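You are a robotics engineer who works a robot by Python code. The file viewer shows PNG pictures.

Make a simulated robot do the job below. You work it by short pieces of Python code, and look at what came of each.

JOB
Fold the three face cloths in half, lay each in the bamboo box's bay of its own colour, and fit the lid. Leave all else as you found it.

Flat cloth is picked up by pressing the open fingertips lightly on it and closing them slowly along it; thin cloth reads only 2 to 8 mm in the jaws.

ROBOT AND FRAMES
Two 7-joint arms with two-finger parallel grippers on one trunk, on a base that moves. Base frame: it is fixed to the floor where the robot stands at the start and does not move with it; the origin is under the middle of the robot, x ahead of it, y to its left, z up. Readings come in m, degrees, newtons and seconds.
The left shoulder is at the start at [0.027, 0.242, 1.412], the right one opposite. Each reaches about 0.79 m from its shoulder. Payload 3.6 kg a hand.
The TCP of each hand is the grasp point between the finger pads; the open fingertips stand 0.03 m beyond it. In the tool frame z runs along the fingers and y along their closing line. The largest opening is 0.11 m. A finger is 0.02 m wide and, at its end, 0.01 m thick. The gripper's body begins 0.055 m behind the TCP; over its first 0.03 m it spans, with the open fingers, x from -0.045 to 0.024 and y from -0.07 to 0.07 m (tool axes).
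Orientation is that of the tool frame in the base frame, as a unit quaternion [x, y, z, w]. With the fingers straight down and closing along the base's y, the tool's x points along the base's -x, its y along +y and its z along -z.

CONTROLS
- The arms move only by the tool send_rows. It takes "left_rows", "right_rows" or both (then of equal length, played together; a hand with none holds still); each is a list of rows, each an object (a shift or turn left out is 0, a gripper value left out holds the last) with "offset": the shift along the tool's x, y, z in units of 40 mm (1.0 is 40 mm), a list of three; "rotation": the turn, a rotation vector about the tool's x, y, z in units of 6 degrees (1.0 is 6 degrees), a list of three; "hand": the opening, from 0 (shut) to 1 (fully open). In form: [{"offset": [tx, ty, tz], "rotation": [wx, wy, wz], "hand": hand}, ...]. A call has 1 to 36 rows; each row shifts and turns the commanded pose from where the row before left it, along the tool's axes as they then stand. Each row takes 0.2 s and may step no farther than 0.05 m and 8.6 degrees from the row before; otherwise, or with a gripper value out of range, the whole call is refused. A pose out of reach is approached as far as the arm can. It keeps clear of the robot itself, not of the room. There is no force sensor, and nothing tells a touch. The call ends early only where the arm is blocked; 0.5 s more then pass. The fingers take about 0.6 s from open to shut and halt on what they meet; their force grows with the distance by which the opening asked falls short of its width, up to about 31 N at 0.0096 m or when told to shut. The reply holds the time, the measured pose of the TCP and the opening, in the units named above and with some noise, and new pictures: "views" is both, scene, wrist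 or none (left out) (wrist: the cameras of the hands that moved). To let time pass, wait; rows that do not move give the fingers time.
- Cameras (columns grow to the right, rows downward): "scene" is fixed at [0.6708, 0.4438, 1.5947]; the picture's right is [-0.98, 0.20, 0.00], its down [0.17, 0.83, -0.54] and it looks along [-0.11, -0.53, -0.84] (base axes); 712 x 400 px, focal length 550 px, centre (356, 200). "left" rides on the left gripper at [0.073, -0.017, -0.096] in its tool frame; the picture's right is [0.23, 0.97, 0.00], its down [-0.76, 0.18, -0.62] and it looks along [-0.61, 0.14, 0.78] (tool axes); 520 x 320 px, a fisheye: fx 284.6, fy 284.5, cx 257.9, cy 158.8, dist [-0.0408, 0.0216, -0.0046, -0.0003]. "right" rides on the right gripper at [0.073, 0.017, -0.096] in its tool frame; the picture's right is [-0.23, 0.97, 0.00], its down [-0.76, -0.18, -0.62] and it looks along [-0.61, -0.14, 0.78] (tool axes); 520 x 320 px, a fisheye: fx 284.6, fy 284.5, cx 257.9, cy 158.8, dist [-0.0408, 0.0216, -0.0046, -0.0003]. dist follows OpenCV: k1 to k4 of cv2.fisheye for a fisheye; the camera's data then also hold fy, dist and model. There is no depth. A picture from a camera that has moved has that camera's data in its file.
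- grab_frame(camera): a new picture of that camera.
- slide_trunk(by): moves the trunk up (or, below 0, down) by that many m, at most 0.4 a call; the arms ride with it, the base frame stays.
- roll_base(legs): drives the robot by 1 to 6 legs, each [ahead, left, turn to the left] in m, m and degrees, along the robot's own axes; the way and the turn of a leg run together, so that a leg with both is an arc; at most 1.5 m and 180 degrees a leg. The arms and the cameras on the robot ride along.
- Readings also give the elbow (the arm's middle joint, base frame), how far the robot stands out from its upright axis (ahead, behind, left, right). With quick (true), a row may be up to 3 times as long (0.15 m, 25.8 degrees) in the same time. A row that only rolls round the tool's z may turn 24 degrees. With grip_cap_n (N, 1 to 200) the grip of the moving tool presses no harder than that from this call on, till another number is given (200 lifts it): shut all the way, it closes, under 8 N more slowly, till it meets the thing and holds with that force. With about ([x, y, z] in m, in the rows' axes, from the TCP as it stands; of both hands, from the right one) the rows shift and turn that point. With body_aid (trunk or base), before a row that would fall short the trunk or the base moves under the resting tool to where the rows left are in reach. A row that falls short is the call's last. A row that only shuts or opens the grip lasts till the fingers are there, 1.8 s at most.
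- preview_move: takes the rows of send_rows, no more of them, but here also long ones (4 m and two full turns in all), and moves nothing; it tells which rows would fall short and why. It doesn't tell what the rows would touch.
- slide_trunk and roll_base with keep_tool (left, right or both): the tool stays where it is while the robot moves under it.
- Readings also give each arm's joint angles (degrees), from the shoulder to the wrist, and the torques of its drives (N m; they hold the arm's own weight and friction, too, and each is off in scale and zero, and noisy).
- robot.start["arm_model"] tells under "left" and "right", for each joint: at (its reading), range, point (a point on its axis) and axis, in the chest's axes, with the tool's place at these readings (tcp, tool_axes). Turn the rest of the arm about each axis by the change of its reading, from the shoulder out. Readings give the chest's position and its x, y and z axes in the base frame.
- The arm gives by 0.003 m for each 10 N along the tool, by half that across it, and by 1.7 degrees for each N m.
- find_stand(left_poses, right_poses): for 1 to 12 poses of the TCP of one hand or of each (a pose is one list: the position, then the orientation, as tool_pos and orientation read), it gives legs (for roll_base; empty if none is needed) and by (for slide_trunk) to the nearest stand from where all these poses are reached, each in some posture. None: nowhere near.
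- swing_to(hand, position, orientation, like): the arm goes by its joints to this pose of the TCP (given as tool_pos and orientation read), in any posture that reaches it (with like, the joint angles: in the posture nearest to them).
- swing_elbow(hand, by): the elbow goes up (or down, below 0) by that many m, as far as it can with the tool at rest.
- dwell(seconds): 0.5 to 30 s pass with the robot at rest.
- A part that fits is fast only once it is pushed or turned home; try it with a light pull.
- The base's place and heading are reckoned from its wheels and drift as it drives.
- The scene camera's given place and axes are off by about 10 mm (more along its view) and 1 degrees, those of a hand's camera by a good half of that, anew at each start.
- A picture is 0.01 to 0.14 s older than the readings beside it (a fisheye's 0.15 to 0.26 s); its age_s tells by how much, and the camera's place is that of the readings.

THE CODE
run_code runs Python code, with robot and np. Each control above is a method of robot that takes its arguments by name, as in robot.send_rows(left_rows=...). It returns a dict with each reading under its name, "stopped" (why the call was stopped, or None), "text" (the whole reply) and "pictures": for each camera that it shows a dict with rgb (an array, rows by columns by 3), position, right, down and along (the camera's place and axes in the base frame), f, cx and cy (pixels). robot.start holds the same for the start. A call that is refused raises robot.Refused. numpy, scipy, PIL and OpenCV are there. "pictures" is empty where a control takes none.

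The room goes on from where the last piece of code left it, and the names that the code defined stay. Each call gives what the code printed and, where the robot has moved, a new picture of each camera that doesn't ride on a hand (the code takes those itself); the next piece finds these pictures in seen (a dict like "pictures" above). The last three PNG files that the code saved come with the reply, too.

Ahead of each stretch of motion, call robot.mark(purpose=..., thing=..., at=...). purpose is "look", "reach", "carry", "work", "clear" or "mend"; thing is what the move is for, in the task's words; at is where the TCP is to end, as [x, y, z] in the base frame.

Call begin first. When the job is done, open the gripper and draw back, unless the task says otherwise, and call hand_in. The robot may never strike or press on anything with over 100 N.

Request:
begin()

```text
The code runs in /workdir/runs/start0.
clock: 0.0
left_tool_pos: [0.3884, 0.1366, 0.9714]
left_orientation: [0.0, 1.0, 0.0, 0.0]
left_grip_width: 0.1099
left_joint angles: [11.8, -4.7, -14.4, 94.3, 47.8, -134.1, 64.3]
left_joint torques: [7.77, -3.23, -0.41, 4.82, 0.08, 0.0, -0.01]
left_elbow: [0.1151, 0.2081, 1.1131]
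right_tool_pos: [0.3508, -0.2145, 0.9144]
right_orientation: [0.0, 1.0, -0.001, -0.001]
right_grip_width: 0.1099
right_joint angles: [41.7, 41.7, -81.7, 95.6, 73.5, -82.4, 82.3]
right_joint torques: [11.54, 3.88, 3.94, 3.73, 0.1, -0.04, 0.0]
right_elbow: [0.1948, -0.4277, 1.2247]
trunk travel left (down, up): [-0.526, 0.237]
robot x, y, heading: [0.0022, 0.0014, 0.2]
stands out: [0.446, 0.276, 0.299, 0.497]
chest position: [0.0077, 0.0009, 1.4112]
chest axes: [[0.9998, 0.0, -0.0207], [0.0, 1.0, 0.0001], [0.0207, -0.0001, 0.9998]]
at 0 s; pictures: scene
```

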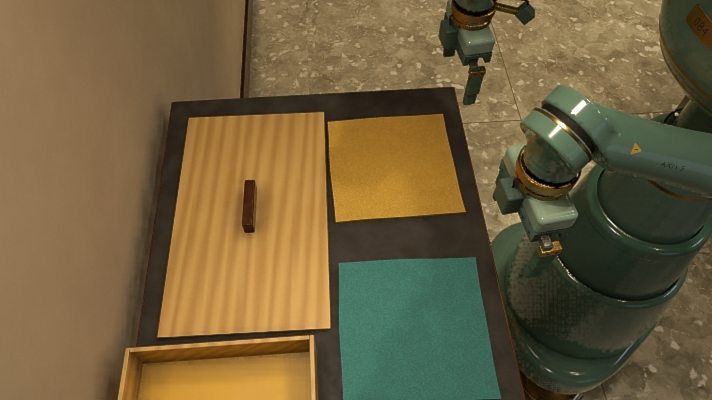

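```python
from PIL import Image
import json
print(robot.start.keys())
for k,v in robot.start.items():
    if k not in('pictures',): print(k, v)
P={}
for c in ['scene','left','right']:
    r=robot.grab_frame(camera=c)
    p=r['pictures'][c]; P[c]=p
    print(c,{k:v for k,v in p.items() if k!='rgb'})
    im=Image.fromarray(p['rgb']); im=im.resize((im.width*2,im.height*2),Image.LANCZOS); im.save(f'{c}0.png')
```

```text
dict_keys(['stopped', 'text', 'clock', 'left_tool_pos', 'left_orientation', 'left_grip_width', 'left_joint angles', 'left_joint torques', 'left_elbow', 'right_tool_pos', 'right_orientation', 'right_grip_width', 'right_joint angles', 'right_joint torques', 'right_elbow', 'trunk travel left (down, up)', 'robot x, y, heading', 'stands out', 'chest position', 'chest axes', 'pictures', 'arm_model'])
stopped None
text clock: 0.0
left_tool_pos: [0.3884, 0.1366, 0.9714]
left_orientation: [0.0, 1.0, 0.0, 0.0]
left_grip_width: 0.1099
left_joint angles: [11.8, -4.7, -14.4, 94.3, 47.8, -134.1, 64.3]
left_joint torques: [7.77, -3.23, -0.41, 4.82, 0.08, 0.0, -0.01]
left_elbow: [0.1151, 0.2081, 1.1131]
right_tool_pos: [0.3508, -0.2145, 0.9144]
right_orientation: [0.0, 1.0, -0.001, -0.001]
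right_grip_width: 0.1099
right_joint angles: [41.7, 41.7, -81.7, 95.6, 73.5, -82.4, 82.3]
right_joint torques: [11.54, 3.88, 3.94, 3.73, 0.1, -0.04, 0.0]
right_elbow: [0.1948, -0.4277, 1.2247]
trunk travel left (down, up): [-0.526, 0.237]
robot x, y, heading: [0.0022, 0.0014, 0.2]
stands out: [0.446, 0.276, 0.299, 0.497]
chest position: [0.0077, 0.0009, 1.4112]
chest axes: [[0.9998, 0.0, -0.0207], [0.0, 1.0, 0.0001], [0.0207, -0.0001, 0.9998]]
clock 0.0
left_tool_pos [0.3884, 0.1366, 0.9714]
left_orientation [0.0, 1.0, 0.0, 0.0]
left_grip_width 0.1099
left_joint angles [11.8, -4.7, -14.4, 94.3, 47.8, -134.1, 64.3]
left_joint torques [7.77, -3.23, -0.41, 4.82, 0.08, 0.0, -0.01]
left_elbow [0.1151, 0.2081, 1.1131]
right_tool_pos [0.3508, -0.2145, 0.9144]
right_orientation [0.0, 1.0, -0.001, -0.001]
right_grip_width 0.1099
right_joint angles [41.7, 41.7, -81.7, 95.6, 73.5, -82.4, 82.3]
right_joint torques [11.54, 3.88, 3.94, 3.73, 0.1, -0.04, 0.0]
right_elbow [0.1948, -0.4277, 1.2247]
trunk travel left (down, up) [-0.526, 0.237]
robot x, y, heading [0.0022, 0.0014, 0.2]
stands out [0.446, 0.276, 0.299, 0.497]
chest position [0.0077, 0.0009, 1.4112]
chest axes [[0.9998, 0.0, -0.0207], [0.0, 1.0, 0.0001], [0.0207, -0.0001, 0.9998]]
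arm_model {'left': {'at': [11.81, -4.75, -14.43, 94.29, 47.82, -134.12, 64.29], 'range': [[-66.0, 170.0], [-23.0, 147.0], [-147.0, 147.0], [2.0, 144.0], [-164.0, 164.0], [-164.0, 164.0], [-172.0, 172.0]], 'point': [[0.0195, 0.1738, 0.0002], [0.0195, 0.2418, 0.0002], [0.0387, 0.2341, -0.0911], [0.1108, 0.2088, -0.2977], [0.2041, 0.1836, -0.2988], [0.3854, 0.1363, -0.2418], [0.3865, 0.1363, -0.2968]], 'axis': [[0.0, -1.0, 0.0001], [0.9788, 0.0, 0.205], [-0.2043, 0.0828, 0.9754], [-0.2603, -0.9651, 0.0274], [-0.9257, 0.2414, -0.2911], [-0.7904, -0.3755, 0.484], [-0.0206, 0.0002, 0.9998]], 'slides': [False, False, False, False, False, False, False], 'tcp': [0.3893, 0.1362, -0.4317], 'tool_axes': [[-0.9998, 0.0, -0.0206], [0.0, 1.0, -0.0002], [0.0206, -0.0002, -0.9998]]}, 'right': {'at': [41.74, 41.68, -81.7, 95.55, 73.52, -82.44, 82.27], 'range': [[-66.0, 170.0], [-23.0, 147.0], [-147.0, 147.0], [2.0, 144.0], [-164.0, 164.0], [-164.0, 164.0], [-172.0, 172.0]], 'point': [[0.0195, -0.1735, 0.0003], [0.0195, -0.2416, 0.0003], [0.0661, -0.3038, -0.0519], [0.1906, -0.4275, -0.1851], [0.2522, -0.371, -0.2336], [0.3492, -0.2144, -0.3], [0.3503, -0.2144, -0.355]], 'axis': [[0.0, -1.0, 0.0001], [-0.746, -0.0001, -0.6659], [0.4974, -0.665, -0.5571], [0.6743, -0.1077, 0.7306], [0.4952, 0.7999, -0.3391], [0.8682, -0.1166, -0.4824], [0.0206, -0.0004, -0.9998]], 'slides': [False, False, False, False, False, False, False], 'tcp': [0.3531, -0.2144, -0.49], 'tool_axes': [[-0.9998, -0.0002, -0.0206], [-0.0002, 1.0, -0.0004], [0.0206, -0.0004, -0.9998]]}}
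scene {'position': array([0.6708, 0.4438, 1.5947]), 'right': array([-0.9793,  0.2022,  0.    ]), 'down': array([ 0.1704,  0.8251, -0.5387]), 'along': array([-0.1089, -0.5276, -0.8425]), 'f': 549.5, 'cx': 356.0, 'cy': 200.0, 'age_s': 0.096}
left {'position': array([0.3154, 0.1176, 1.0666]), 'right': array([-2.263e-01,  9.741e-01, -5.000e-04]), 'down': array([0.7616, 0.1773, 0.6234]), 'along': array([ 0.6073,  0.1407, -0.7819]), 'f': 284.6, 'cx': 257.9, 'cy': 158.8, 'fy': 284.5, 'dist': array([-0.0408,  0.0216, -0.0046, -0.0003]), 'model': 'fisheye', 'age_s': 0.2}
right {'position': array([ 0.2786, -0.1959,  1.0115]), 'right': array([0.2279, 0.9737, 0.001 ]), 'down': array([ 0.7609, -0.1788,  0.6238]), 'along': array([ 0.6075, -0.1414, -0.7816]), 'f': 284.6, 'cx': 257.9, 'cy': 158.8, 'fy': 284.5, 'dist': array([-0.0408,  0.0216, -0.0046, -0.0003]), 'model': 'fisheye', 'age_s': 0.21}
at 0 s; pictures: scene0.png, left0.png, right0.png
```

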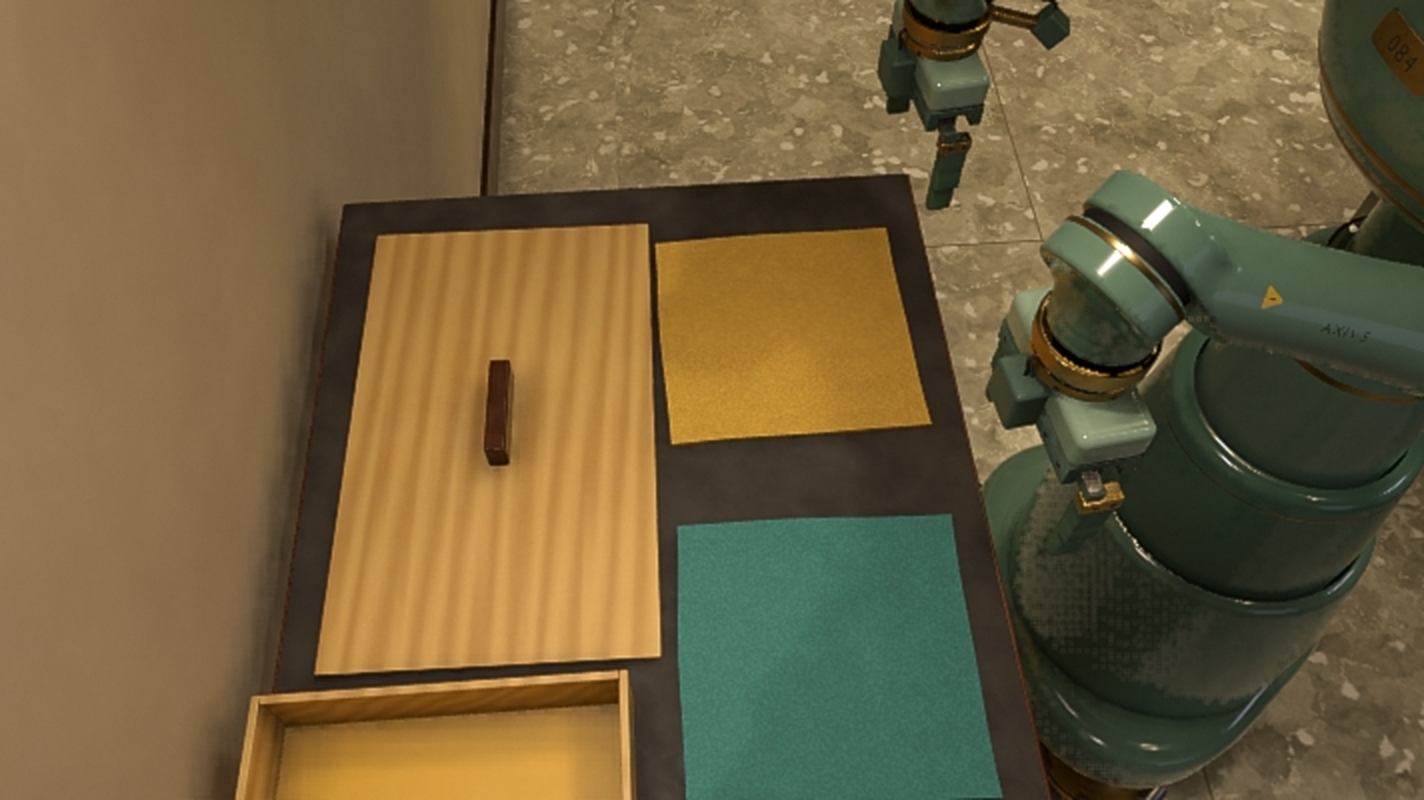

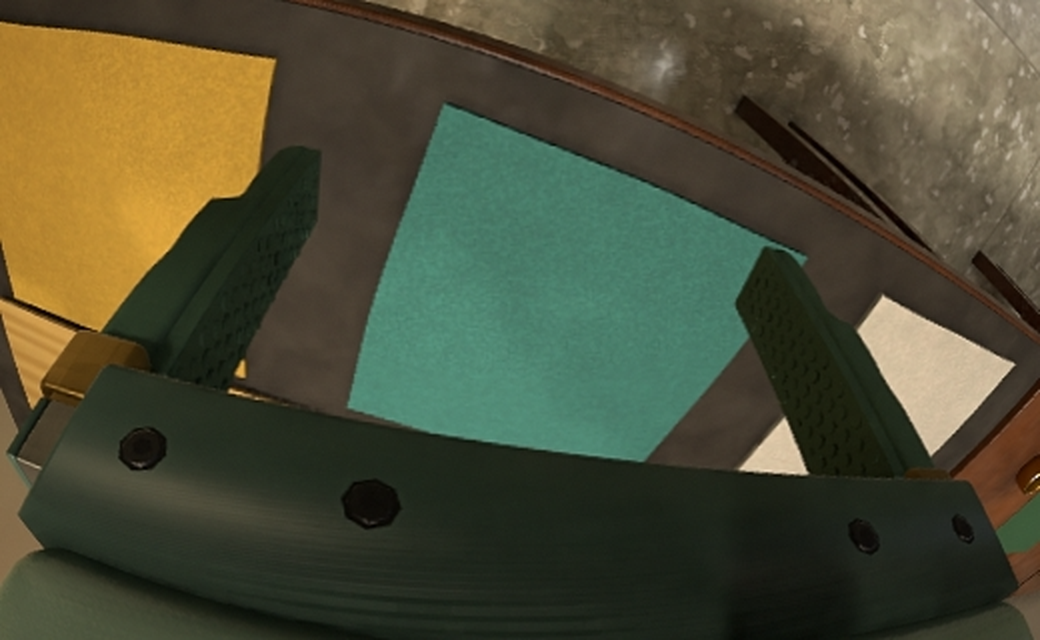

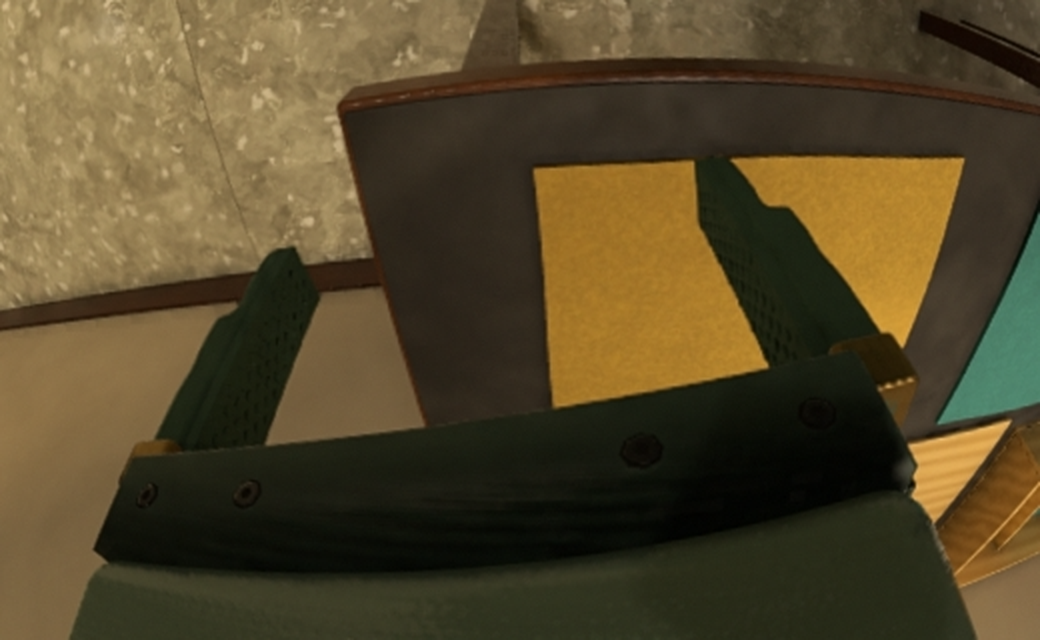

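```python
import cv2
from scipy.spatial.transform import Rotation as Rot
np.set_printoptions(precision=4,suppress=True,linewidth=150)
def ray(p,u,v):
    if p.get('model')=='fisheye':
        K=np.array([[p['f'],0,p['cx']],[0,p['fy'],p['cy']],[0,0,1]])
        x,y=cv2.fisheye.undistortPoints(np.array([[[u,v]]],float),K,np.array(p['dist'],float))[0,0]
    else:
        x,y=(u-p['cx'])/p['f'],(v-p['cy'])/p['f']
    d=x*np.array(p['right'])+y*np.array(p['down'])+np.array(p['along'])
    return np.array(p['position']),d/np.linalg.norm(d)
def onz(p,u,v,z):
    o,d=ray(p,u,v); return o+d*(z-o[2])/d[2]
def proj(p,X):
    X=np.atleast_2d(X)-np.array(p['position'])
    c=np.stack([X@p['right'],X@p['down'],X@p['along']],1)
    if p.get('model')=='fisheye':
        r=np.hypot(c[:,0],c[:,1]); th=np.arctan2(r,c[:,2]); k=p['dist']
        td=th*(1+k[0]*th**2+k[1]*th**4+k[2]*th**6+k[3]*th**8)
        return np.stack([p['cx']+p['f']*td*c[:,0]/r,p['cy']+p['fy']*td*c[:,1]/r],1)
    return np.stack([p['cx']+p['f']*c[:,0]/c[:,2],p['cy']+p['f']*c[:,1]/c[:,2]],1)
def tri(obs):
    A=np.zeros((3,3));b=np.zeros(3);rs=[]
    for p,u,v in obs:
        o,d=ray(p,u,v);M=np.eye(3)-np.outer(d,d);A+=M;b+=M@o;rs.append((o,M))
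    X=np.linalg.solve(A,b)
    return X,[round(float(np.linalg.norm(M@(X-o))),4) for o,M in rs]
S,L,R=P['scene'],P['left'],P['right']
h=lambda a,b:(a/2-0.25,b/2-0.25)
print('yel near -y',tri([(S,*h(886,228)),(R,*h(534,167))]))
print('yel near +y',tri([(S,*h(932,424)),(R,*h(965,157)),(L,*h(276,59))]))
print('teal near -y',tri([(S,*h(952,514)),(L,*h(444,103))]))
print('teal near +y',tri([(S,*h(1001,797)),(L,*h(806,258))]))
print('teal far -y',tri([(S,*h(678,526)),(L,*h(348,408)),(R,*h(938,423))]))
print('table corner',tri([(S,*h(908,175)),(R,*h(340,105))]))
print('yel near +y LR',tri([(R,*h(965,157)),(L,*h(276,59))]))
print('teal far LR',tri([(L,*h(348,408)),(R,*h(938,423))]))
```

```text
yel near -y (array([ 0.3677, -0.2093,  0.803 ]), [0.0001, 0.0001])
yel near +y (array([0.3922, 0.0091, 0.799 ]), [0.0027, 0.0027, 0.0038])
teal near -y (array([0.4015, 0.0982, 0.8062]), [0.0043, 0.0043])
teal near +y (array([0.4359, 0.3138, 0.8115]), [0.006, 0.006])
teal far -y (array([0.6222, 0.0612, 0.8008]), [0.0043, 0.0076, 0.0057])
table corner (array([ 0.3235, -0.2787,  0.7951]), [0.0004, 0.0004])
yel near +y LR (array([0.3938, 0.0109, 0.7957]), [0.0023, 0.0023])
teal far LR (array([0.6348, 0.0659, 0.7918]), [0.0037, 0.0037])
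at 0 s; pictures: none, as the robot has not moved
```

```python
def ortho(p,z,xr=(0.25,1.05),yr=(-0.4,0.9),res=0.001,grid=0.1):
    # picture: up = +x, left = +y
    xs=np.arange(xr[1],xr[0],-res); ys=np.arange(yr[1],yr[0],-res)
    X,Y=np.meshgrid(xs,ys,indexing='ij')
    pts=np.stack([X.ravel(),Y.ravel(),np.full(X.size,z)],1)
    uv=proj(p,pts).astype(np.float32)
    bad=((pts-np.array(p['position']))@p['along'])<0.01
    uv[bad]=-100
    im=cv2.remap(np.ascontiguousarray(p['rgb']),uv[:,0].reshape(X.shape),uv[:,1].reshape(X.shape),cv2.INTER_CUBIC)
    if grid:
        ov=im.copy()
        for x in np.arange(np.ceil(xr[0]/grid)*grid,xr[1],grid):
            r=int(round((xr[1]-x)/res)); cv2.line(ov,(0,r),(im.shape[1],r),(255,255,255),1); cv2.putText(im,f'{x:.2f}',(2,r-2),0,0.45,(255,255,255),1); cv2.putText(ov,f'{x:.2f}',(2,r-2),0,0.45,(255,255,255),1)
        for y in np.arange(np.ceil(yr[0]/grid)*grid,yr[1],grid):
            c=int(round((yr[1]-y)/res)); cv2.line(ov,(c,0),(c,im.shape[0]),(255,255,255),1); cv2.putText(im,f'{y:.2f}',(c+2,12),0,0.45,(255,255,255),1); cv2.putText(ov,f'{y:.2f}',(c+2,12),0,0.45,(255,255,255),1)
        im=cv2.addWeighted(im,0.7,ov,0.3,0)
    return im
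for c in P: Image.fromarray(ortho(P[c],0.80)).save(f'o_{c}.png')
```

```text
at 0 s; pictures: o_scene.png, o_left.png, o_right.png
```

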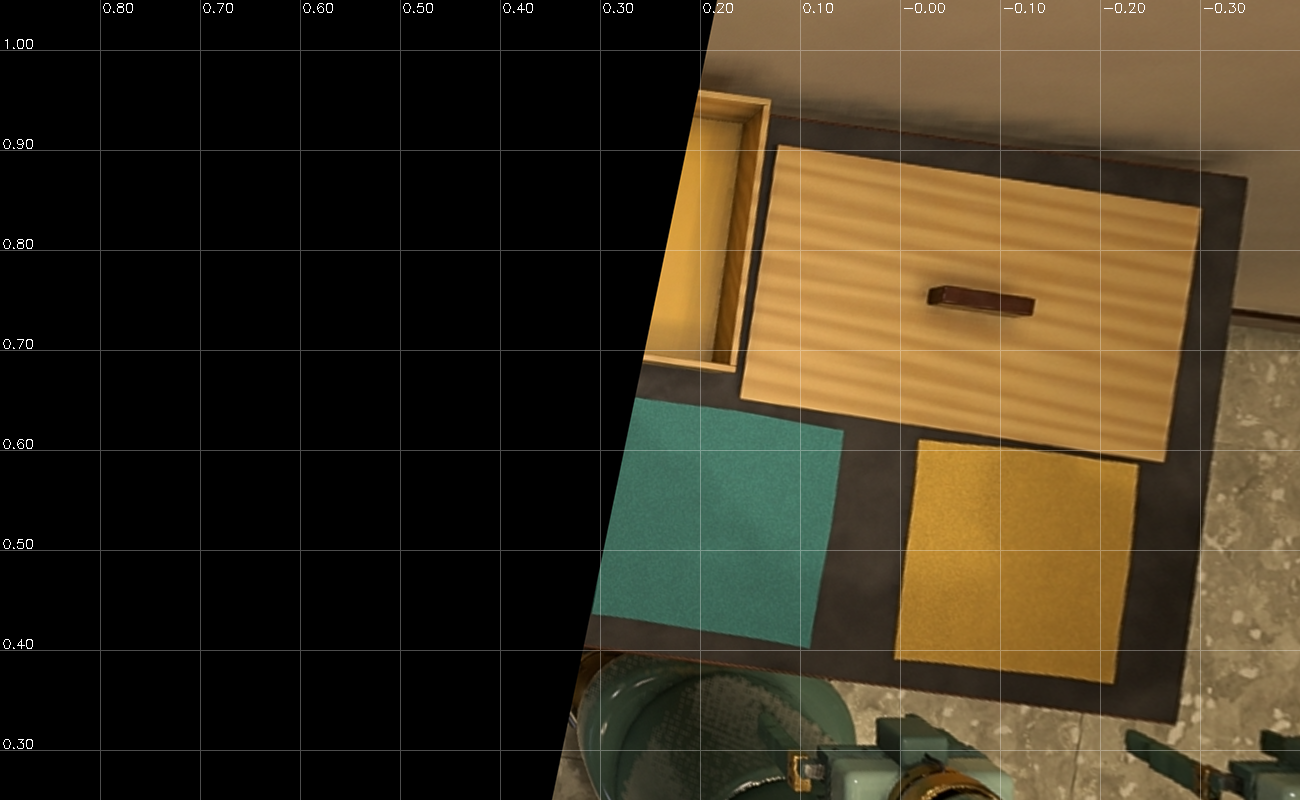

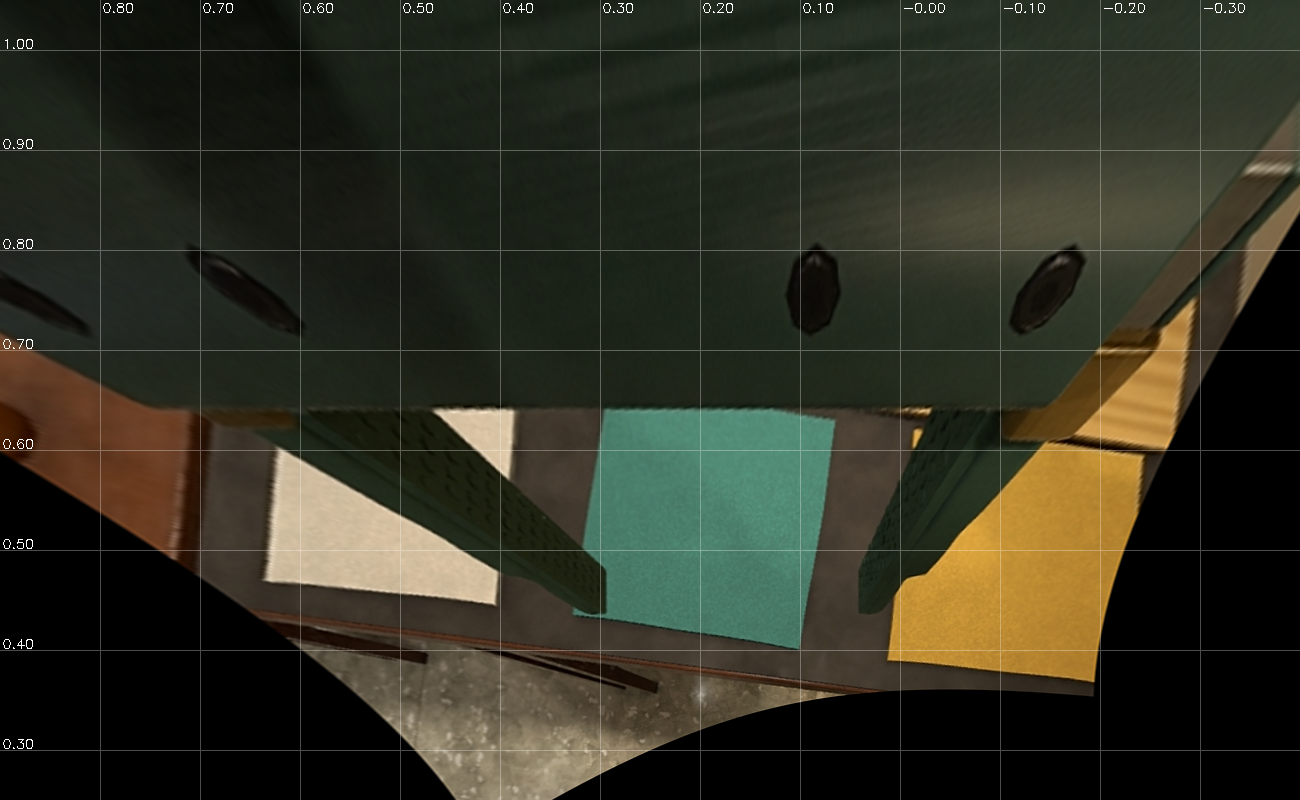

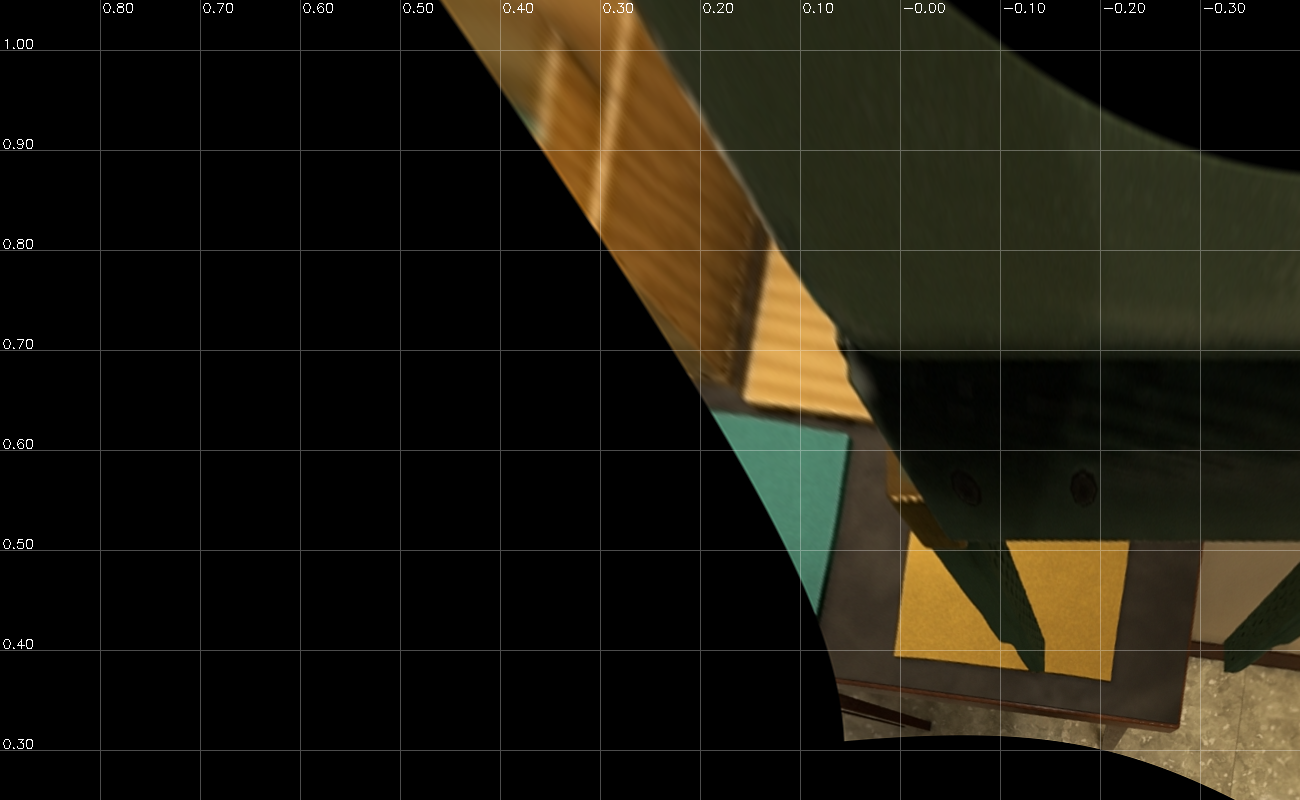

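```python
def Rdown(yaw=0,pitch=0,roll=0):
    # fingers down; yaw about base z; pitch>0 tips fingers toward the hand's forward (-tool x); roll>0 tips fingers toward tool +y
    R0=Rot.from_quat([0,1,0,0])
    return Rot.from_euler('z',yaw,degrees=True)*Rot.from_euler('y',-pitch,degrees=True)*Rot.from_euler('x',roll,degrees=True)*R0
def pose(p,Rr): return [float(x) for x in p]+[float(x) for x in Rr.as_quat()]
print(Rdown(0,30).as_matrix(), Rdown(0,0,20).as_matrix())
for name,lp,rp in [
 ('far box vertical',[pose([0.90,0.38,0.84],Rdown(-8))],None),
 ('far box 30',[pose([0.90,0.38,0.84],Rdown(-8,30))],None),
 ('mid box',[pose([0.80,0.38,0.84],Rdown(-8))],None),
 ('near box',[pose([0.70,0.38,0.84],Rdown(-8))],None),
 ('lid',None,[pose([0.75,-0.07,0.84],Rdown(82))]),
 ('teal',[pose([0.45,0.3,0.83],Rdown(-8))],[pose([0.42,0.1,0.83],Rdown(-8))]),
 ]:
    kw={}
    if lp: kw['left_poses']=lp
    if rp: kw['right_poses']=rp
    try:
        r=robot.find_stand(**kw); print(name,r['text'])
    except Exception as e: print(name,'ERR',e)
```

```text
[[-0.866  0.     0.5  ]
 [ 0.     1.     0.   ]
 [-0.5    0.    -0.866]] [[-1.      0.      0.    ]
 [ 0.      0.9397  0.342 ]
 [ 0.      0.342  -0.9397]]
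far box vertical legs: [[0.225, 0.15, 0.0], [0.0, 0.0, -30.0]]
by: -0.3
far box 30 legs: [[0.3, 0.15, 0.0]]
by: -0.2
mid box legs: [[0.225, 0.15, 0.0]]
by: -0.3
near box legs: [[0.15, 0.0, 0.0]]
by: -0.3
lid legs: [[0.225, 0.075, 0.0]]
by: -0.3
teal legs: [[0.0, 0.075, 0.0]]
by: -0.2
at 0 s; pictures: scene
```

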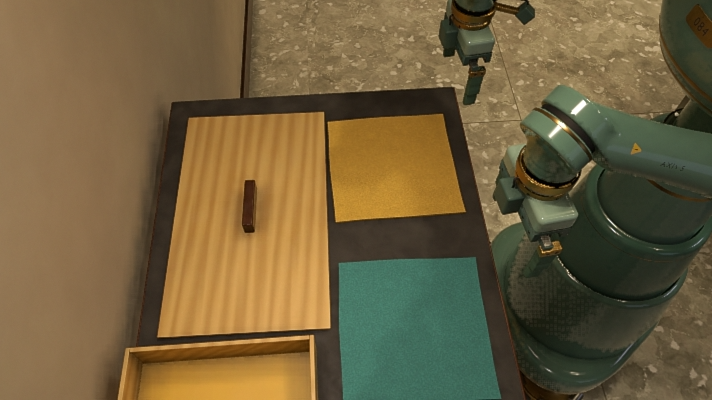

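```python
print('feet L',onz(L,*h(742,102),0),onz(L,*h(792,123),0),onz(L,*h(977,257),0))
print('feet R',onz(R,*h(922,18),0),onz(R,*h(962,22),0))
print('wall base',onz(S,*h(487,190),0),onz(S,*h(496,0),0))
def crop(p,x0,y0,x1,y1,s=4,gain=1.0,gamma=1.0):
    a=p['rgb'][y0:y1,x0:x1].astype(np.float32)/255
    a=np.clip((a*gain)**gamma,0,1)
    return cv2.resize((a*255).astype(np.uint8),None,fx=s,fy=s,interpolation=cv2.INTER_CUBIC)
def avg(c,n=6):
    ps=[robot.grab_frame(camera=c)['pictures'][c] for _ in range(n)]
    p=dict(ps[-1]); p['rgb']=np.mean([q['rgb'].astype(np.float32) for q in ps],0).round().astype(np.uint8)
    for k in ('position','right','down','along'): p[k]=np.mean([q[k] for q in ps],0)
    return p
S=avg('scene');L=avg('left');R=avg('right')
S0,L0,R0=S,L,R
im=crop(S,452,0,712,400,3,1.3,0.7)
Image.fromarray(im).save('a.png')
im2=im.copy()
t=np.linspace(0,2*np.pi,100)
for z,r_,col in [(0.1,0.276,(255,0,0)),(0.3,0.25,(255,255,0)),(0.5,0.2,(0,255,0)),(0.7,0.15,(0,255,255)),(0.9,0.1,(255,0,255)),(1.1,0.12,(255,255,255))]:
    uv=proj(S,np.stack([r_*np.cos(t),r_*np.sin(t),np.full(100,z)],1))
    cv2.polylines(im2,[((uv-[452,0])*3).astype(np.int32)],True,col,1)
Image.fromarray(im2).save('b.png')
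Image.fromarray(crop(L,260,0,520,320,4,1.3,0.7)).save('c.png')
```

```text
feet L [0.4977 0.6266 0.    ] [0.5012 0.7554 0.    ] [0.6216 1.5559 0.    ]
feet R [0.4912 0.6053 0.    ] [0.4968 0.7276 0.    ]
wall base [ 0.7989 -1.1246  0.    ] [ 0.7249 -1.6986  0.    ]
at 0 s; pictures: a.png, b.png, c.png
```

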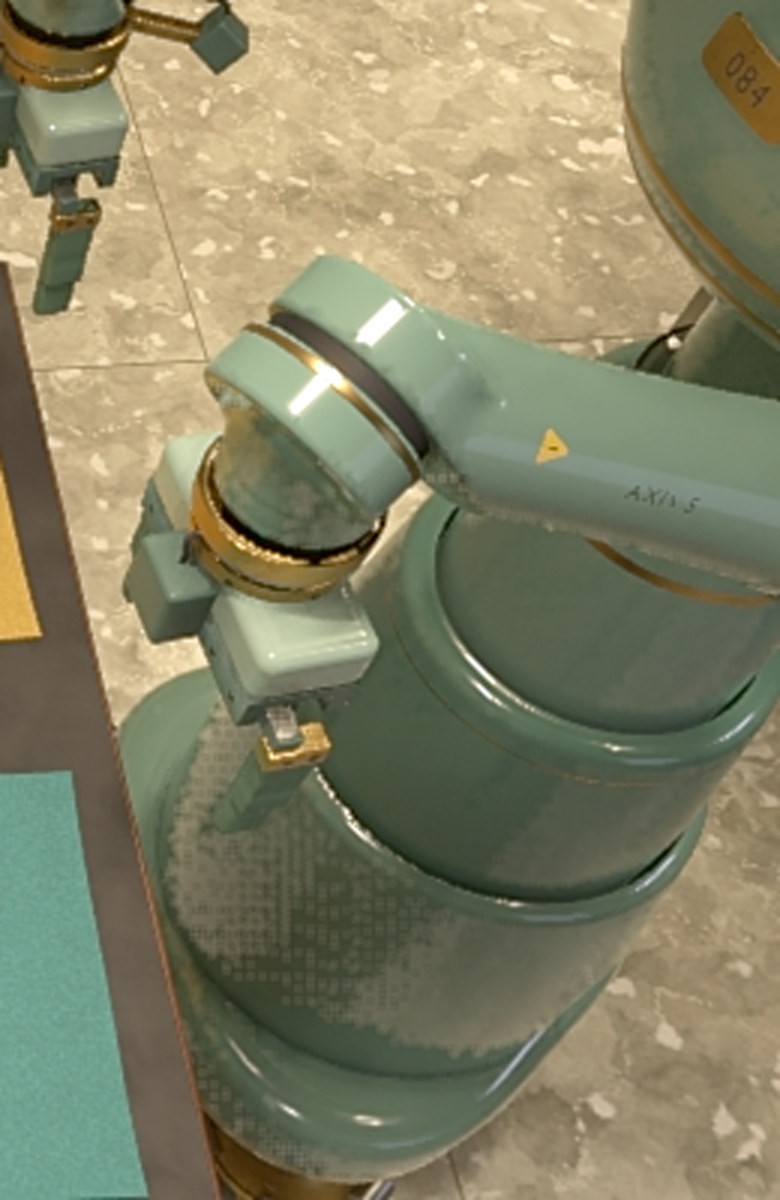

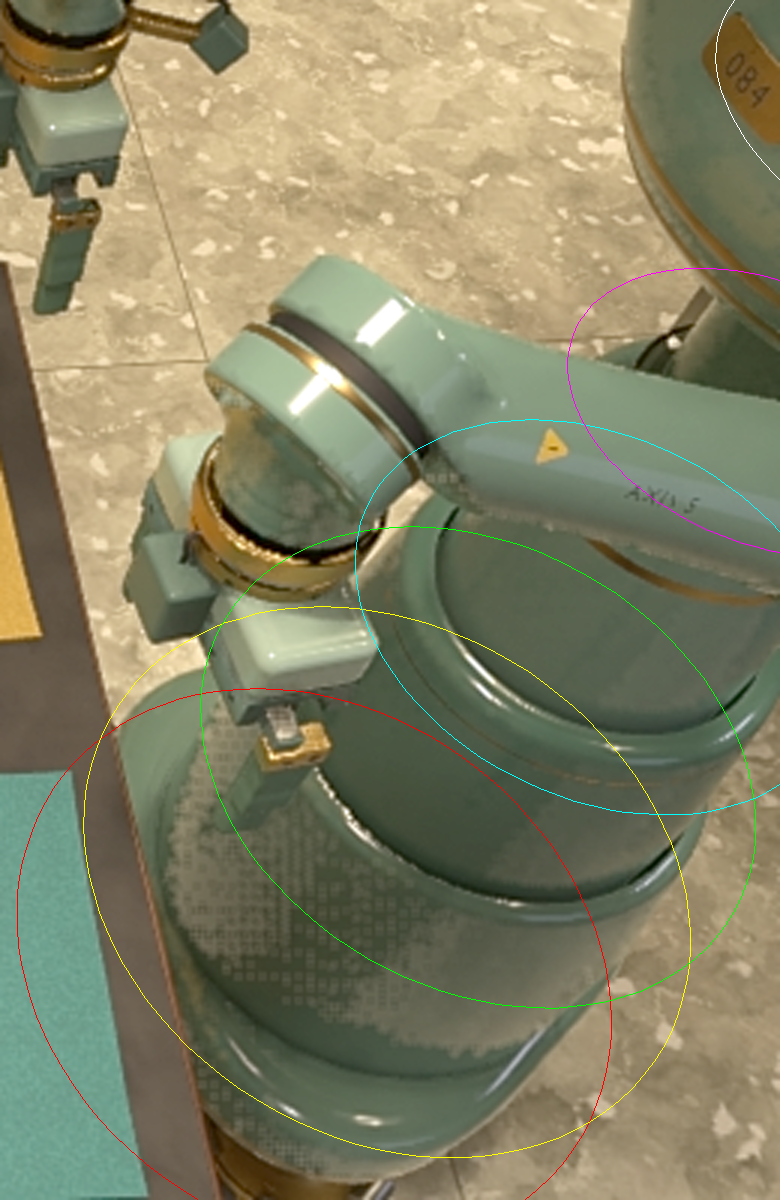

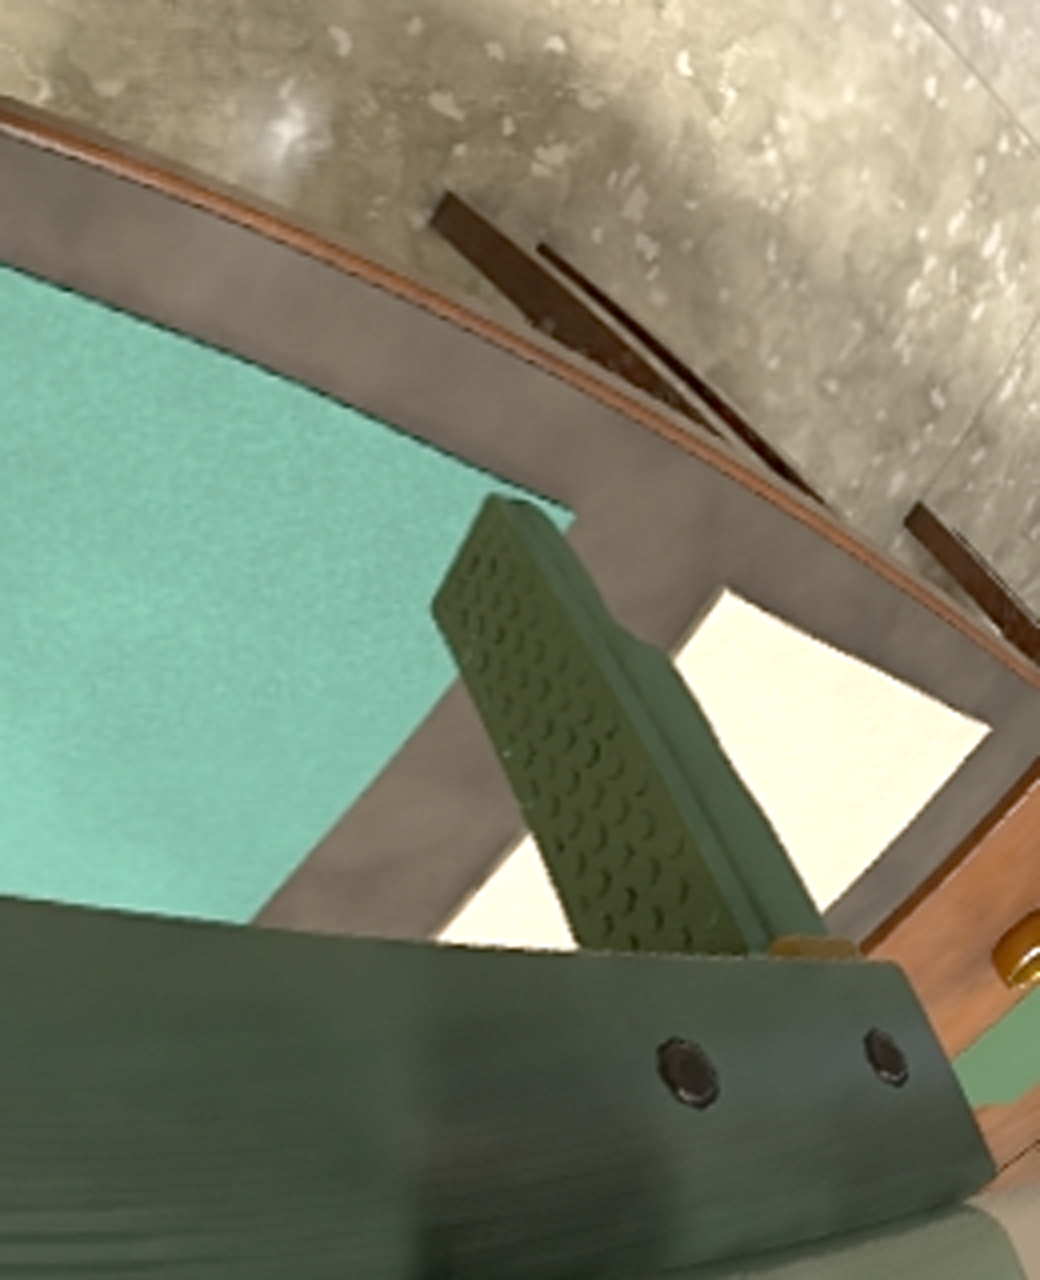

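```python
from scipy.optimize import least_squares
def c3(u,v): return (452+u/3,v/3)
def fitcirc(pts,cx=0.0,cy=0.0):
    def f(z): 
        X=np.array([onz(S,*c3(*q),z[0]) for q in pts]); r=np.hypot(X[:,0]-cx,X[:,1]-cy); return r-r.mean()
    s=least_squares(f,[0.8]); X=np.array([onz(S,*c3(*q),s.x[0]) for q in pts]); return s.x,np.hypot(X[:,0]-cx,X[:,1]-cy)
print('chest ring',fitcirc([(624,100),(640,160),(680,230),(730,290),(779,330)]))
print('step2',fitcirc([(398,600),(420,660),(480,725),(560,770),(650,785),(730,765)]))
print('step1',fitcirc([(315,790),(380,860),(470,910),(560,925),(650,905)]))
for z in (0.15,0.25):
    print(z,[onz(S,*c3(*q),z)[:2] for q in [(210,672),(150,690),(120,735),(200,1090),(260,1150),(350,1182),(440,1160),(510,1100),(610,980)]])
for z in (1.05,1.1,1.15,1.2): print(z,[onz(S,*c3(*q),z)[:2] for q in [(624,100),(640,160),(680,230),(730,290),(779,330)]])
AM=robot.start['arm_model']
def fk(side,q,full=False):
    m=AM[side]; T=np.eye(4); pts=[]
    for i in range(7):
        a=np.array(m['axis'][i]); a=a/np.linalg.norm(a); p=np.array(m['point'][i])
        pts.append(T[:3,:3]@p+T[:3,3])
        Rm=Rot.from_rotvec(a*np.radians(q[i]-m['at'][i])).as_matrix()
        Ti=np.eye(4); Ti[:3,:3]=Rm; Ti[:3,3]=p-Rm@p; T=T@Ti
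    pos=T[:3,:3]@np.array(m['tcp'])+T[:3,3]; Rm=T[:3,:3]@np.array(m['tool_axes']).T
    return (pos,Rm,np.array(pts)) if full else (pos,Rm)
st=robot.start
Cp=np.array(st['chest position']); CR=np.array(st['chest axes']).T
for s in ('left','right'):
    p_,R_,pts=fk(s,st[s+'_joint angles'],True); print(Cp+CR@p_, st[s+'_tool_pos'], Cp+CR@pts[3], (CR@R_).round(3))
```

```text
chest ring (array([1.5947]), array([0.8043, 0.8043, 0.8043, 0.8043, 0.8043]))
step2 (array([0.6915]), array([0.1214, 0.1233, 0.1243, 0.1262, 0.126 , 0.1252]))
step1 (array([0.5518]), array([0.1579, 0.1595, 0.1613, 0.1607, 0.1593]))
0.15 [array([ 0.008 , -0.2743]), array([ 0.0746, -0.2667]), array([ 0.1212, -0.2243]), array([0.1691, 0.1232]), array([0.1372, 0.1822]), array([0.0724, 0.2227]), array([-0.0103,  0.2212]), array([-0.0922,  0.186 ]), array([-0.2305,  0.1042])]
0.25 [array([ 0.0539, -0.2246]), array([ 0.1159, -0.2176]), array([ 0.1592, -0.178 ]), array([0.2039, 0.1454]), array([0.1741, 0.2003]), array([0.1138, 0.238 ]), array([0.0368, 0.2366]), array([-0.0394,  0.2039]), array([-0.1681,  0.1277])]
1.05 [array([ 0.1074, -0.0904]), array([ 0.1207, -0.0505]), array([ 0.1256, -0.0046]), array([0.1228, 0.0338]), array([0.1143, 0.0597])]
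1.1 [array([ 0.1592, -0.0413]), array([ 0.1712, -0.0051]), array([0.1757, 0.0365]), array([0.1731, 0.0714]), array([0.1653, 0.095 ])]
1.15 [array([0.2109, 0.0077]), array([0.2217, 0.0403]), array([0.2257, 0.0777]), array([0.2234, 0.1091]), array([0.2164, 0.1302])]
1.2 [array([0.2626, 0.0567]), array([0.2722, 0.0857]), array([0.2758, 0.1189]), array([0.2737, 0.1467]), array([0.2675, 0.1655])]
[0.388  0.1377 0.9714] [0.3884, 0.1366, 0.9714] [0.1123 0.21   1.1112] [[-1.    -0.001  0.   ]
 [-0.001  1.     0.001]
 [-0.     0.001 -1.   ]]
[ 0.3502 -0.2133  0.9139] [0.3508, -0.2145, 0.9144] [ 0.1943 -0.4267  1.2221] [[-1.  0. -0.]
 [ 0.  1.  0.]
 [ 0.  0. -1.]]
at 0 s; pictures: none, as the robot has not moved
```

```python
from scipy.spatial.transform import Slerp
TY=-7.8
def Rz(a): return Rot.from_euler('z',a,degrees=True)
def Rh(yaw,tilt=0,flip=0,roll=0):
    # yaw: direction of the crease; tilt: fingers lean forward along it; roll: fingers lean to the left; flip: turn about the fingers
    return Rz(yaw)*Rot.from_euler('x',roll,degrees=True)*Rot.from_euler('y',-tilt,degrees=True)*Rz(flip)*Rot.from_quat([0,1,0,0])
def tcp_of(tip,Rr): return np.array(tip,float)-0.03*Rr.apply([0,0,1])
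last=robot.start
def meas(side,r=None):
    r=r or last
    return np.array(r[side+'_tool_pos']),Rot.from_quat(r[side+'_orientation'])
cmd={s:meas(s) for s in ('left','right')}
grip={'left':1.0,'right':1.0}
def rows_from(side,poses,hands=None,start=None):
    p,Rr=start or cmd[side]; rows=[]
    for i,(p2,R2) in enumerate(poses):
        row={'offset':[float(x) for x in Rr.inv().apply(p2-p)/0.04],'rotation':[float(x) for x in np.degrees((Rr.inv()*R2).as_rotvec())/6]}
        if hands is not None and hands[i] is not None: row['hand']=float(np.clip(hands[i],0,1))
        rows.append(row); p,Rr=p2,R2
    return rows
def ease(n,a=0.25):
    t=(np.arange(n)+0.5)/n; v=np.minimum(1,np.minimum(t,1-t)/a); s=np.cumsum(v); return s/s[-1]
def line(a,b,n,e=True):
    s=ease(n) if e else np.arange(1,n+1)/n
    sl=Slerp([0,1],Rot.concatenate([a[1],b[1]]))
    return [(a[0]+(b[0]-a[0])*x,sl(min(1,x))) for x in s]
LOG=[]
def show(r,keys=None):
    for s in ('left','right'):
        p,Rr=meas(s,r); 
        print(s,'tcp',p,'tip',p+0.03*Rr.apply([0,0,1]),'err mm',((p-cmd[s][0])*1000).round(1),'deg',np.degrees((Rr*cmd[s][1].inv()).as_rotvec()).round(1),'w',r[s+'_grip_width'],'elbow',r[s+'_elbow'],'\n   q',r[s+'_joint angles'],'tq',r[s+'_joint torques'])
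    print('stopped',r['stopped'],'clock',r['clock'],'base',r['robot x, y, heading'],'chest',r['chest position'],r['chest axes'][0],'out',r['stands out'])
def go(Lp=None,Rp=None,Lh=None,Rh_=None,preview=False,quiet=False,**kw):
    global last
    a={}
    if Lp: a['left_rows']=rows_from('left',Lp,Lh)
    if Rp: a['right_rows']=rows_from('right',Rp,Rh_)
    if preview:
        r=robot.preview_move(**a); print(r['text']); return r
    r=robot.send_rows(**a,**kw); last=r; LOG.append(r)
    if Lp: cmd['left']=Lp[-1]
    if Rp: cmd['right']=Rp[-1]
    if not quiet or r['stopped']: show(r)
    return r
TILT=20
cy=np.array([0.489,-0.116]); yawc=-6.4
u=np.array([np.cos(np.radians(yawc)),np.sin(np.radians(yawc))])
zt=1.14
RL=Rh(yawc,TILT); RR=Rh(yawc,TILT,-180)
pL=tcp_of([*(cy-0.075*u),zt],RL); pR=tcp_of([*(cy+0.091*u),zt],RR)
n=30; s=ease(n,0.2)
def sm(x): x=np.clip(x,0,1); return x*x*(3-2*x)
Rp=[(cmd['right'][0]+(pR-cmd['right'][0])*np.array([sm(x*1.3),sm(x),sm(x*1.4)]),Rh(yawc*x,TILT*x,-180*x)) for x in s]
Lp=[(cmd['left'][0]+(pL-cmd['left'][0])*np.array([x,sm((x-0.35)/0.65),sm(x*1.3)]),Rh(yawc*x,TILT*x)) for x in s]
print(pL,pR,max(np.linalg.norm(r['rotation'])*6 for r in rows_from('right',Rp)))
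r=go(Lp,Rp,preview=True)
```

```text
[ 0.4043 -0.1065  1.1682] [ 0.5692 -0.125   1.1682] 7.810852432693903
left hand would fall short: row 22 (row 22: the arm would meet the other arm; short by 0.012 m and 0.0 degrees; another posture of the arm reaches the last pose; with body_aid the robot looks for a place from which the rows are in reach)
right hand would fall short: row 20, 21, 22, 23, 24, 25, 26, 27, 28 (row 20: the arm would meet the robot's body; short by 0.007 m and 6.0 degrees; another posture of the arm reaches the last pose; with body_aid the robot looks for a place from which the rows are in reach)
at 0 s; pictures: scene
```

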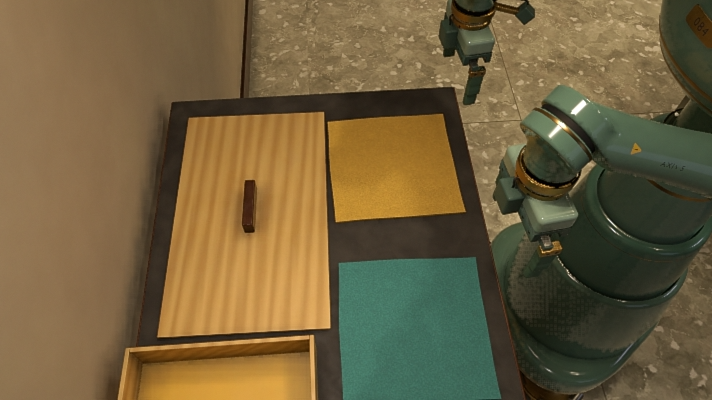

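```python
def pv(Lp=None,Rp=None,tag=''):
    a={}
    if Lp: a['left_rows']=rows_from('left',Lp)
    if Rp: a['right_rows']=rows_from('right',Rp)
    try:
        r=robot.preview_move(**a); print(tag,':',r['text'][:420].replace('with body_aid the robot looks for a place from which the rows are in reach','').replace('\n',' | ')); return r
    except Exception as e: print(tag,'ERR',e)
r=pv(None,Rp,'right only'); print({k:v for k,v in r.items() if k not in('pictures','text')})
pv(Lp,None,'left only')
for fl in (0,-90,-180,90,180):
  for tl in (0,20):
    Rp2=[(cmd['right'][0]+(pR-cmd['right'][0])*np.array([sm(x*1.3),sm(x),sm(x*1.4)]),Rh(yawc*x,tl*x,fl*x)) for x in s]
    pv(None,Rp2,f'R flip {fl} tilt {tl}')
```

```text
right only : right hand would fall short: row 20, 21, 22, 23, 24, 25, 26, 27, 28 (row 20: the arm would meet the robot's body; short by 0.007 m and 6.0 degrees; another posture of the arm reaches the last pose; )
{'stopped': None, 'right hand would fall short': "row 20, 21, 22, 23, 24, 25, 26, 27, 28 (row 20: the arm would meet the robot's body; short by 0.007 m and 6.0 degrees; another posture of the arm reaches the last pose; with body_aid the robot looks for a place from which the rows are in reach)"}
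left only : every row is in reach
R flip 0 tilt 0 : every row is in reach
R flip 0 tilt 20 : every row is in reach
R flip -90 tilt 0 : every row is in reach
R flip -90 tilt 20 : every row is in reach
R flip -180 tilt 0 : right hand would fall short: row 20, 21, 22, 23, 24, 25, 26, 27 (row 20: joint 3, 7 at its end (1 is at the shoulder); short by 0.008 m and 8.0 degrees; another posture of the arm reaches the last pose; )
R flip -180 tilt 20 : right hand would fall short: row 20, 21, 22, 23, 24, 25, 26, 27, 28 (row 20: the arm would meet the robot's body; short by 0.007 m and 6.0 degrees; another posture of the arm reaches the last pose; )
R flip 90 tilt 0 : every row is in reach
R flip 90 tilt 20 : every row is in reach
R flip 180 tilt 0 : every row is in reach
R flip 180 tilt 20 : every row is in reach
at 0 s; pictures: scene
```

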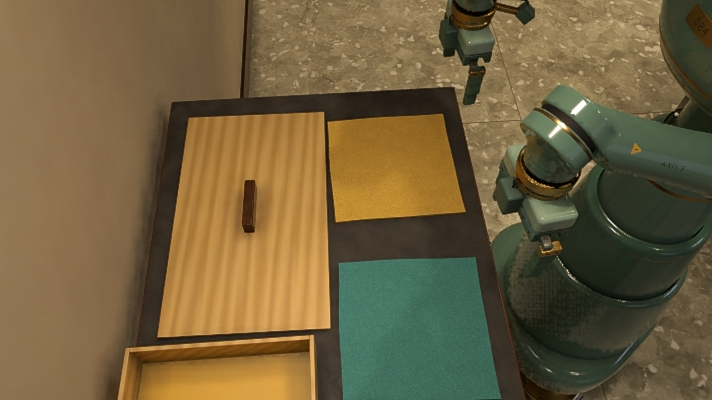

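```python
def mk(tl,fl,dn=0.075,df=0.091,tr=None):
    tr=tl if tr is None else tr
    RL=Rh(yawc,tl); RR=Rh(yawc,tr,fl)
    pL=tcp_of([*(cy-dn*u),zt],RL); pR=tcp_of([*(cy+df*u),zt],RR)
    Rp=[(cmd['right'][0]+(pR-cmd['right'][0])*np.array([sm(x*1.3),sm(x),sm(x*1.4)]),Rh(yawc*x,tr*x,fl*x)) for x in s]
    Lp=[(cmd['left'][0]+(pL-cmd['left'][0])*np.array([x,sm((x-0.35)/0.65),sm(x*1.3)]),Rh(yawc*x,tl*x)) for x in s]
    return Lp,Rp
for a in [(20,180),(20,0),(25,180,0.075,0.091,15),(20,180,0.08,0.1),(30,180,0.075,0.091,20)]:
    pv(*mk(*a),str(a))
# my own IK for elbow and joint checks
def ik(side,pos,Rr,q0,w=0.02):
    lo,hi=np.array(AM[side]['range']).T
    def f(q):
        p_,R_=fk(side,q)
        return np.concatenate([(p_-pos)*1000,np.degrees((Rot.from_matrix(R_)*Rr.inv()).as_rotvec())*3,w*(q-q0)])
    r=least_squares(f,np.clip(q0,lo+2.1,hi-2.1),bounds=(lo+2,hi-2)); return r.x,np.linalg.norm(r.fun[:6])
Lp,Rp=mk(20,180)
CRr=Rot.from_matrix(CR)
for side,path in (('left',Lp),('right',Rp)):
    q=np.array(st[side+'_joint angles'])
    for p_,R_ in path[2::3]:
        q,e=ik(side,CRr.inv().apply(p_-Cp),CRr.inv()*R_,q)
    print(side,q.round(0),e,(Cp+(CR@fk(side,q,True)[2].T).T).round(3))
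```

```text
(20, 180) : every row is in reach
(20, 0) : every row is in reach
(25, 180, 0.075, 0.091, 15) : every row is in reach
(20, 180, 0.08, 0.1) : every row is in reach
(30, 180, 0.075, 0.091, 20) : every row is in reach
left [  39.  -20.  -49.   89.   65. -152.  110.] 0.0007446921272558134 [[ 0.027  0.175  1.411]
 [ 0.027  0.243  1.411]
 [ 0.081  0.211  1.341]
 [ 0.216  0.115  1.196]
 [ 0.267  0.04   1.229]
 [ 0.34  -0.099  1.347]
 [ 0.358 -0.101  1.295]]
right [  75.   23.  -76.   80.   88. -102.  -87.] 0.0010294266706006514 [[ 0.027 -0.173  1.411]
 [ 0.027 -0.241  1.411]
 [ 0.11  -0.277  1.387]
 [ 0.315 -0.336  1.333]
 [ 0.392 -0.277  1.332]
 [ 0.505 -0.118  1.347]
 [ 0.523 -0.12   1.295]]
at 0 s; pictures: scene
```

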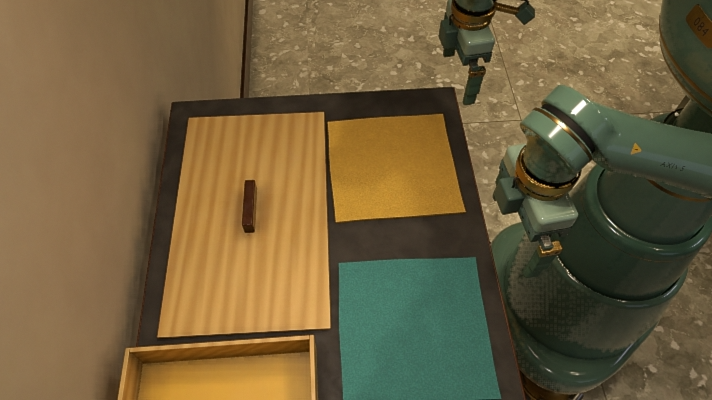

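```python
def emul(bx,byaw,dy,by,tl=20,xs=(0.688,0.854),zs=(0.98,0.815),roll=0,dys=(-0.05,0.04)):
    Lp,Rp=mk(tl,180); Lp=Lp[2::3];Rp=Rp[2::3]
    T=Rz(-byaw)
    RL=T*Rh(0,tl,0,roll); RR=T*Rh(0,tl,180,roll)
    for z,d in zip((0.98,)+tuple(zs),(None,)+tuple(dys)):
        if d is None:
            a=(Lp[-1][0]+[0,0,0.11],Lp[-1][1]); b=(Rp[-1][0]+[0,0,0.11],Rp[-1][1])
        else:
            a=(tcp_of(T.apply([xs[0]-bx,d-dy,z-by]),RL),RL); b=(tcp_of(T.apply([xs[1]-bx,d-dy,z-by]),RR),RR)
        Lp+=line(Lp[-1],a,6,False); Rp+=line(Rp[-1],b,6,False)
    pv(Lp,Rp,f'bx {bx} yaw {byaw} dy {dy} by {by} tilt {tl} roll {roll}')
for a in [(0.17,20,0,-0.27),(0.17,20,0.04,-0.27),(0.15,20,0.02,-0.27),(0.13,20,0.02,-0.27),(0.17,20,0.02,-0.22),(0.17,8,0.0,-0.27),(0.17,8,0.06,-0.27),(0.15,15,0.03,-0.27,25),(0.17,8,0.06,-0.27,25)]:
    emul(*a)
```

```text
bx 0.17 yaw 20 dy 0 by -0.27 tilt 20 roll 0 : left hand would fall short: row 22, 23 (row 22: joint 2 at its end (1 is at the shoulder); short by 0.019 m and 2.0 degrees; another posture of the arm reaches the last pose; )
bx 0.17 yaw 20 dy 0.04 by -0.27 tilt 20 roll 0 : left hand would fall short: row 21, 22, 23, 24, 25, 26 (row 21: joint 2 at its end (1 is at the shoulder); short by 0.027 m and 2.0 degrees; another posture of the arm reaches the last pose; )
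bx 0.15 yaw 20 dy 0.02 by -0.27 tilt 20 roll 0 : left hand would fall short: row 21, 22, 23, 24, 25, 26 (row 21: joint 2 at its end (1 is at the shoulder); short by 0.023 m and 2.0 degrees; another posture of the arm reaches the last pose; )
bx 0.13 yaw 20 dy 0.02 by -0.27 tilt 20 roll 0 : left hand would fall short: row 20, 21, 22, 23, 24, 25, 26, 27, 28 (row 20: joint 2 at its end (1 is at the shoulder); short by 0.007 m and 1.0 degrees; the last pose is in reach with the trunk moved by -0.05 m; ) | right hand would fall short: row 27 (row 27: the arm would meet the other arm; short by 0.021 m and 0.0 degrees; another posture of 
bx 0.17 yaw 20 dy 0.02 by -0.22 tilt 20 roll 0 : left hand would fall short: row 21, 22, 23, 24 (row 21: joint 2 at its end (1 is at the shoulder); short by 0.012 m and 1.0 degrees; another posture of the arm reaches the last pose; )
bx 0.17 yaw 8 dy 0.0 by -0.27 tilt 20 roll 0 : right hand would fall short: row 27, 28 (row 27: the arm is stretched; short by 0.029 m and 0.0 degrees; the last pose is in reach with the trunk moved by -0.1 m; )
bx 0.17 yaw 8 dy 0.06 by -0.27 tilt 20 roll 0 : every row is in reach
bx 0.15 yaw 15 dy 0.03 by -0.27 tilt 25 roll 0 : left hand would fall short: row 22, 23 (row 22: joint 2 at its end (1 is at the shoulder); short by 0.016 m and 1.0 degrees; another posture of the arm reaches the last pose; )
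bx 0.17 yaw 8 dy 0.06 by -0.27 tilt 25 roll 0 : every row is in reach
at 0 s; pictures: scene
```

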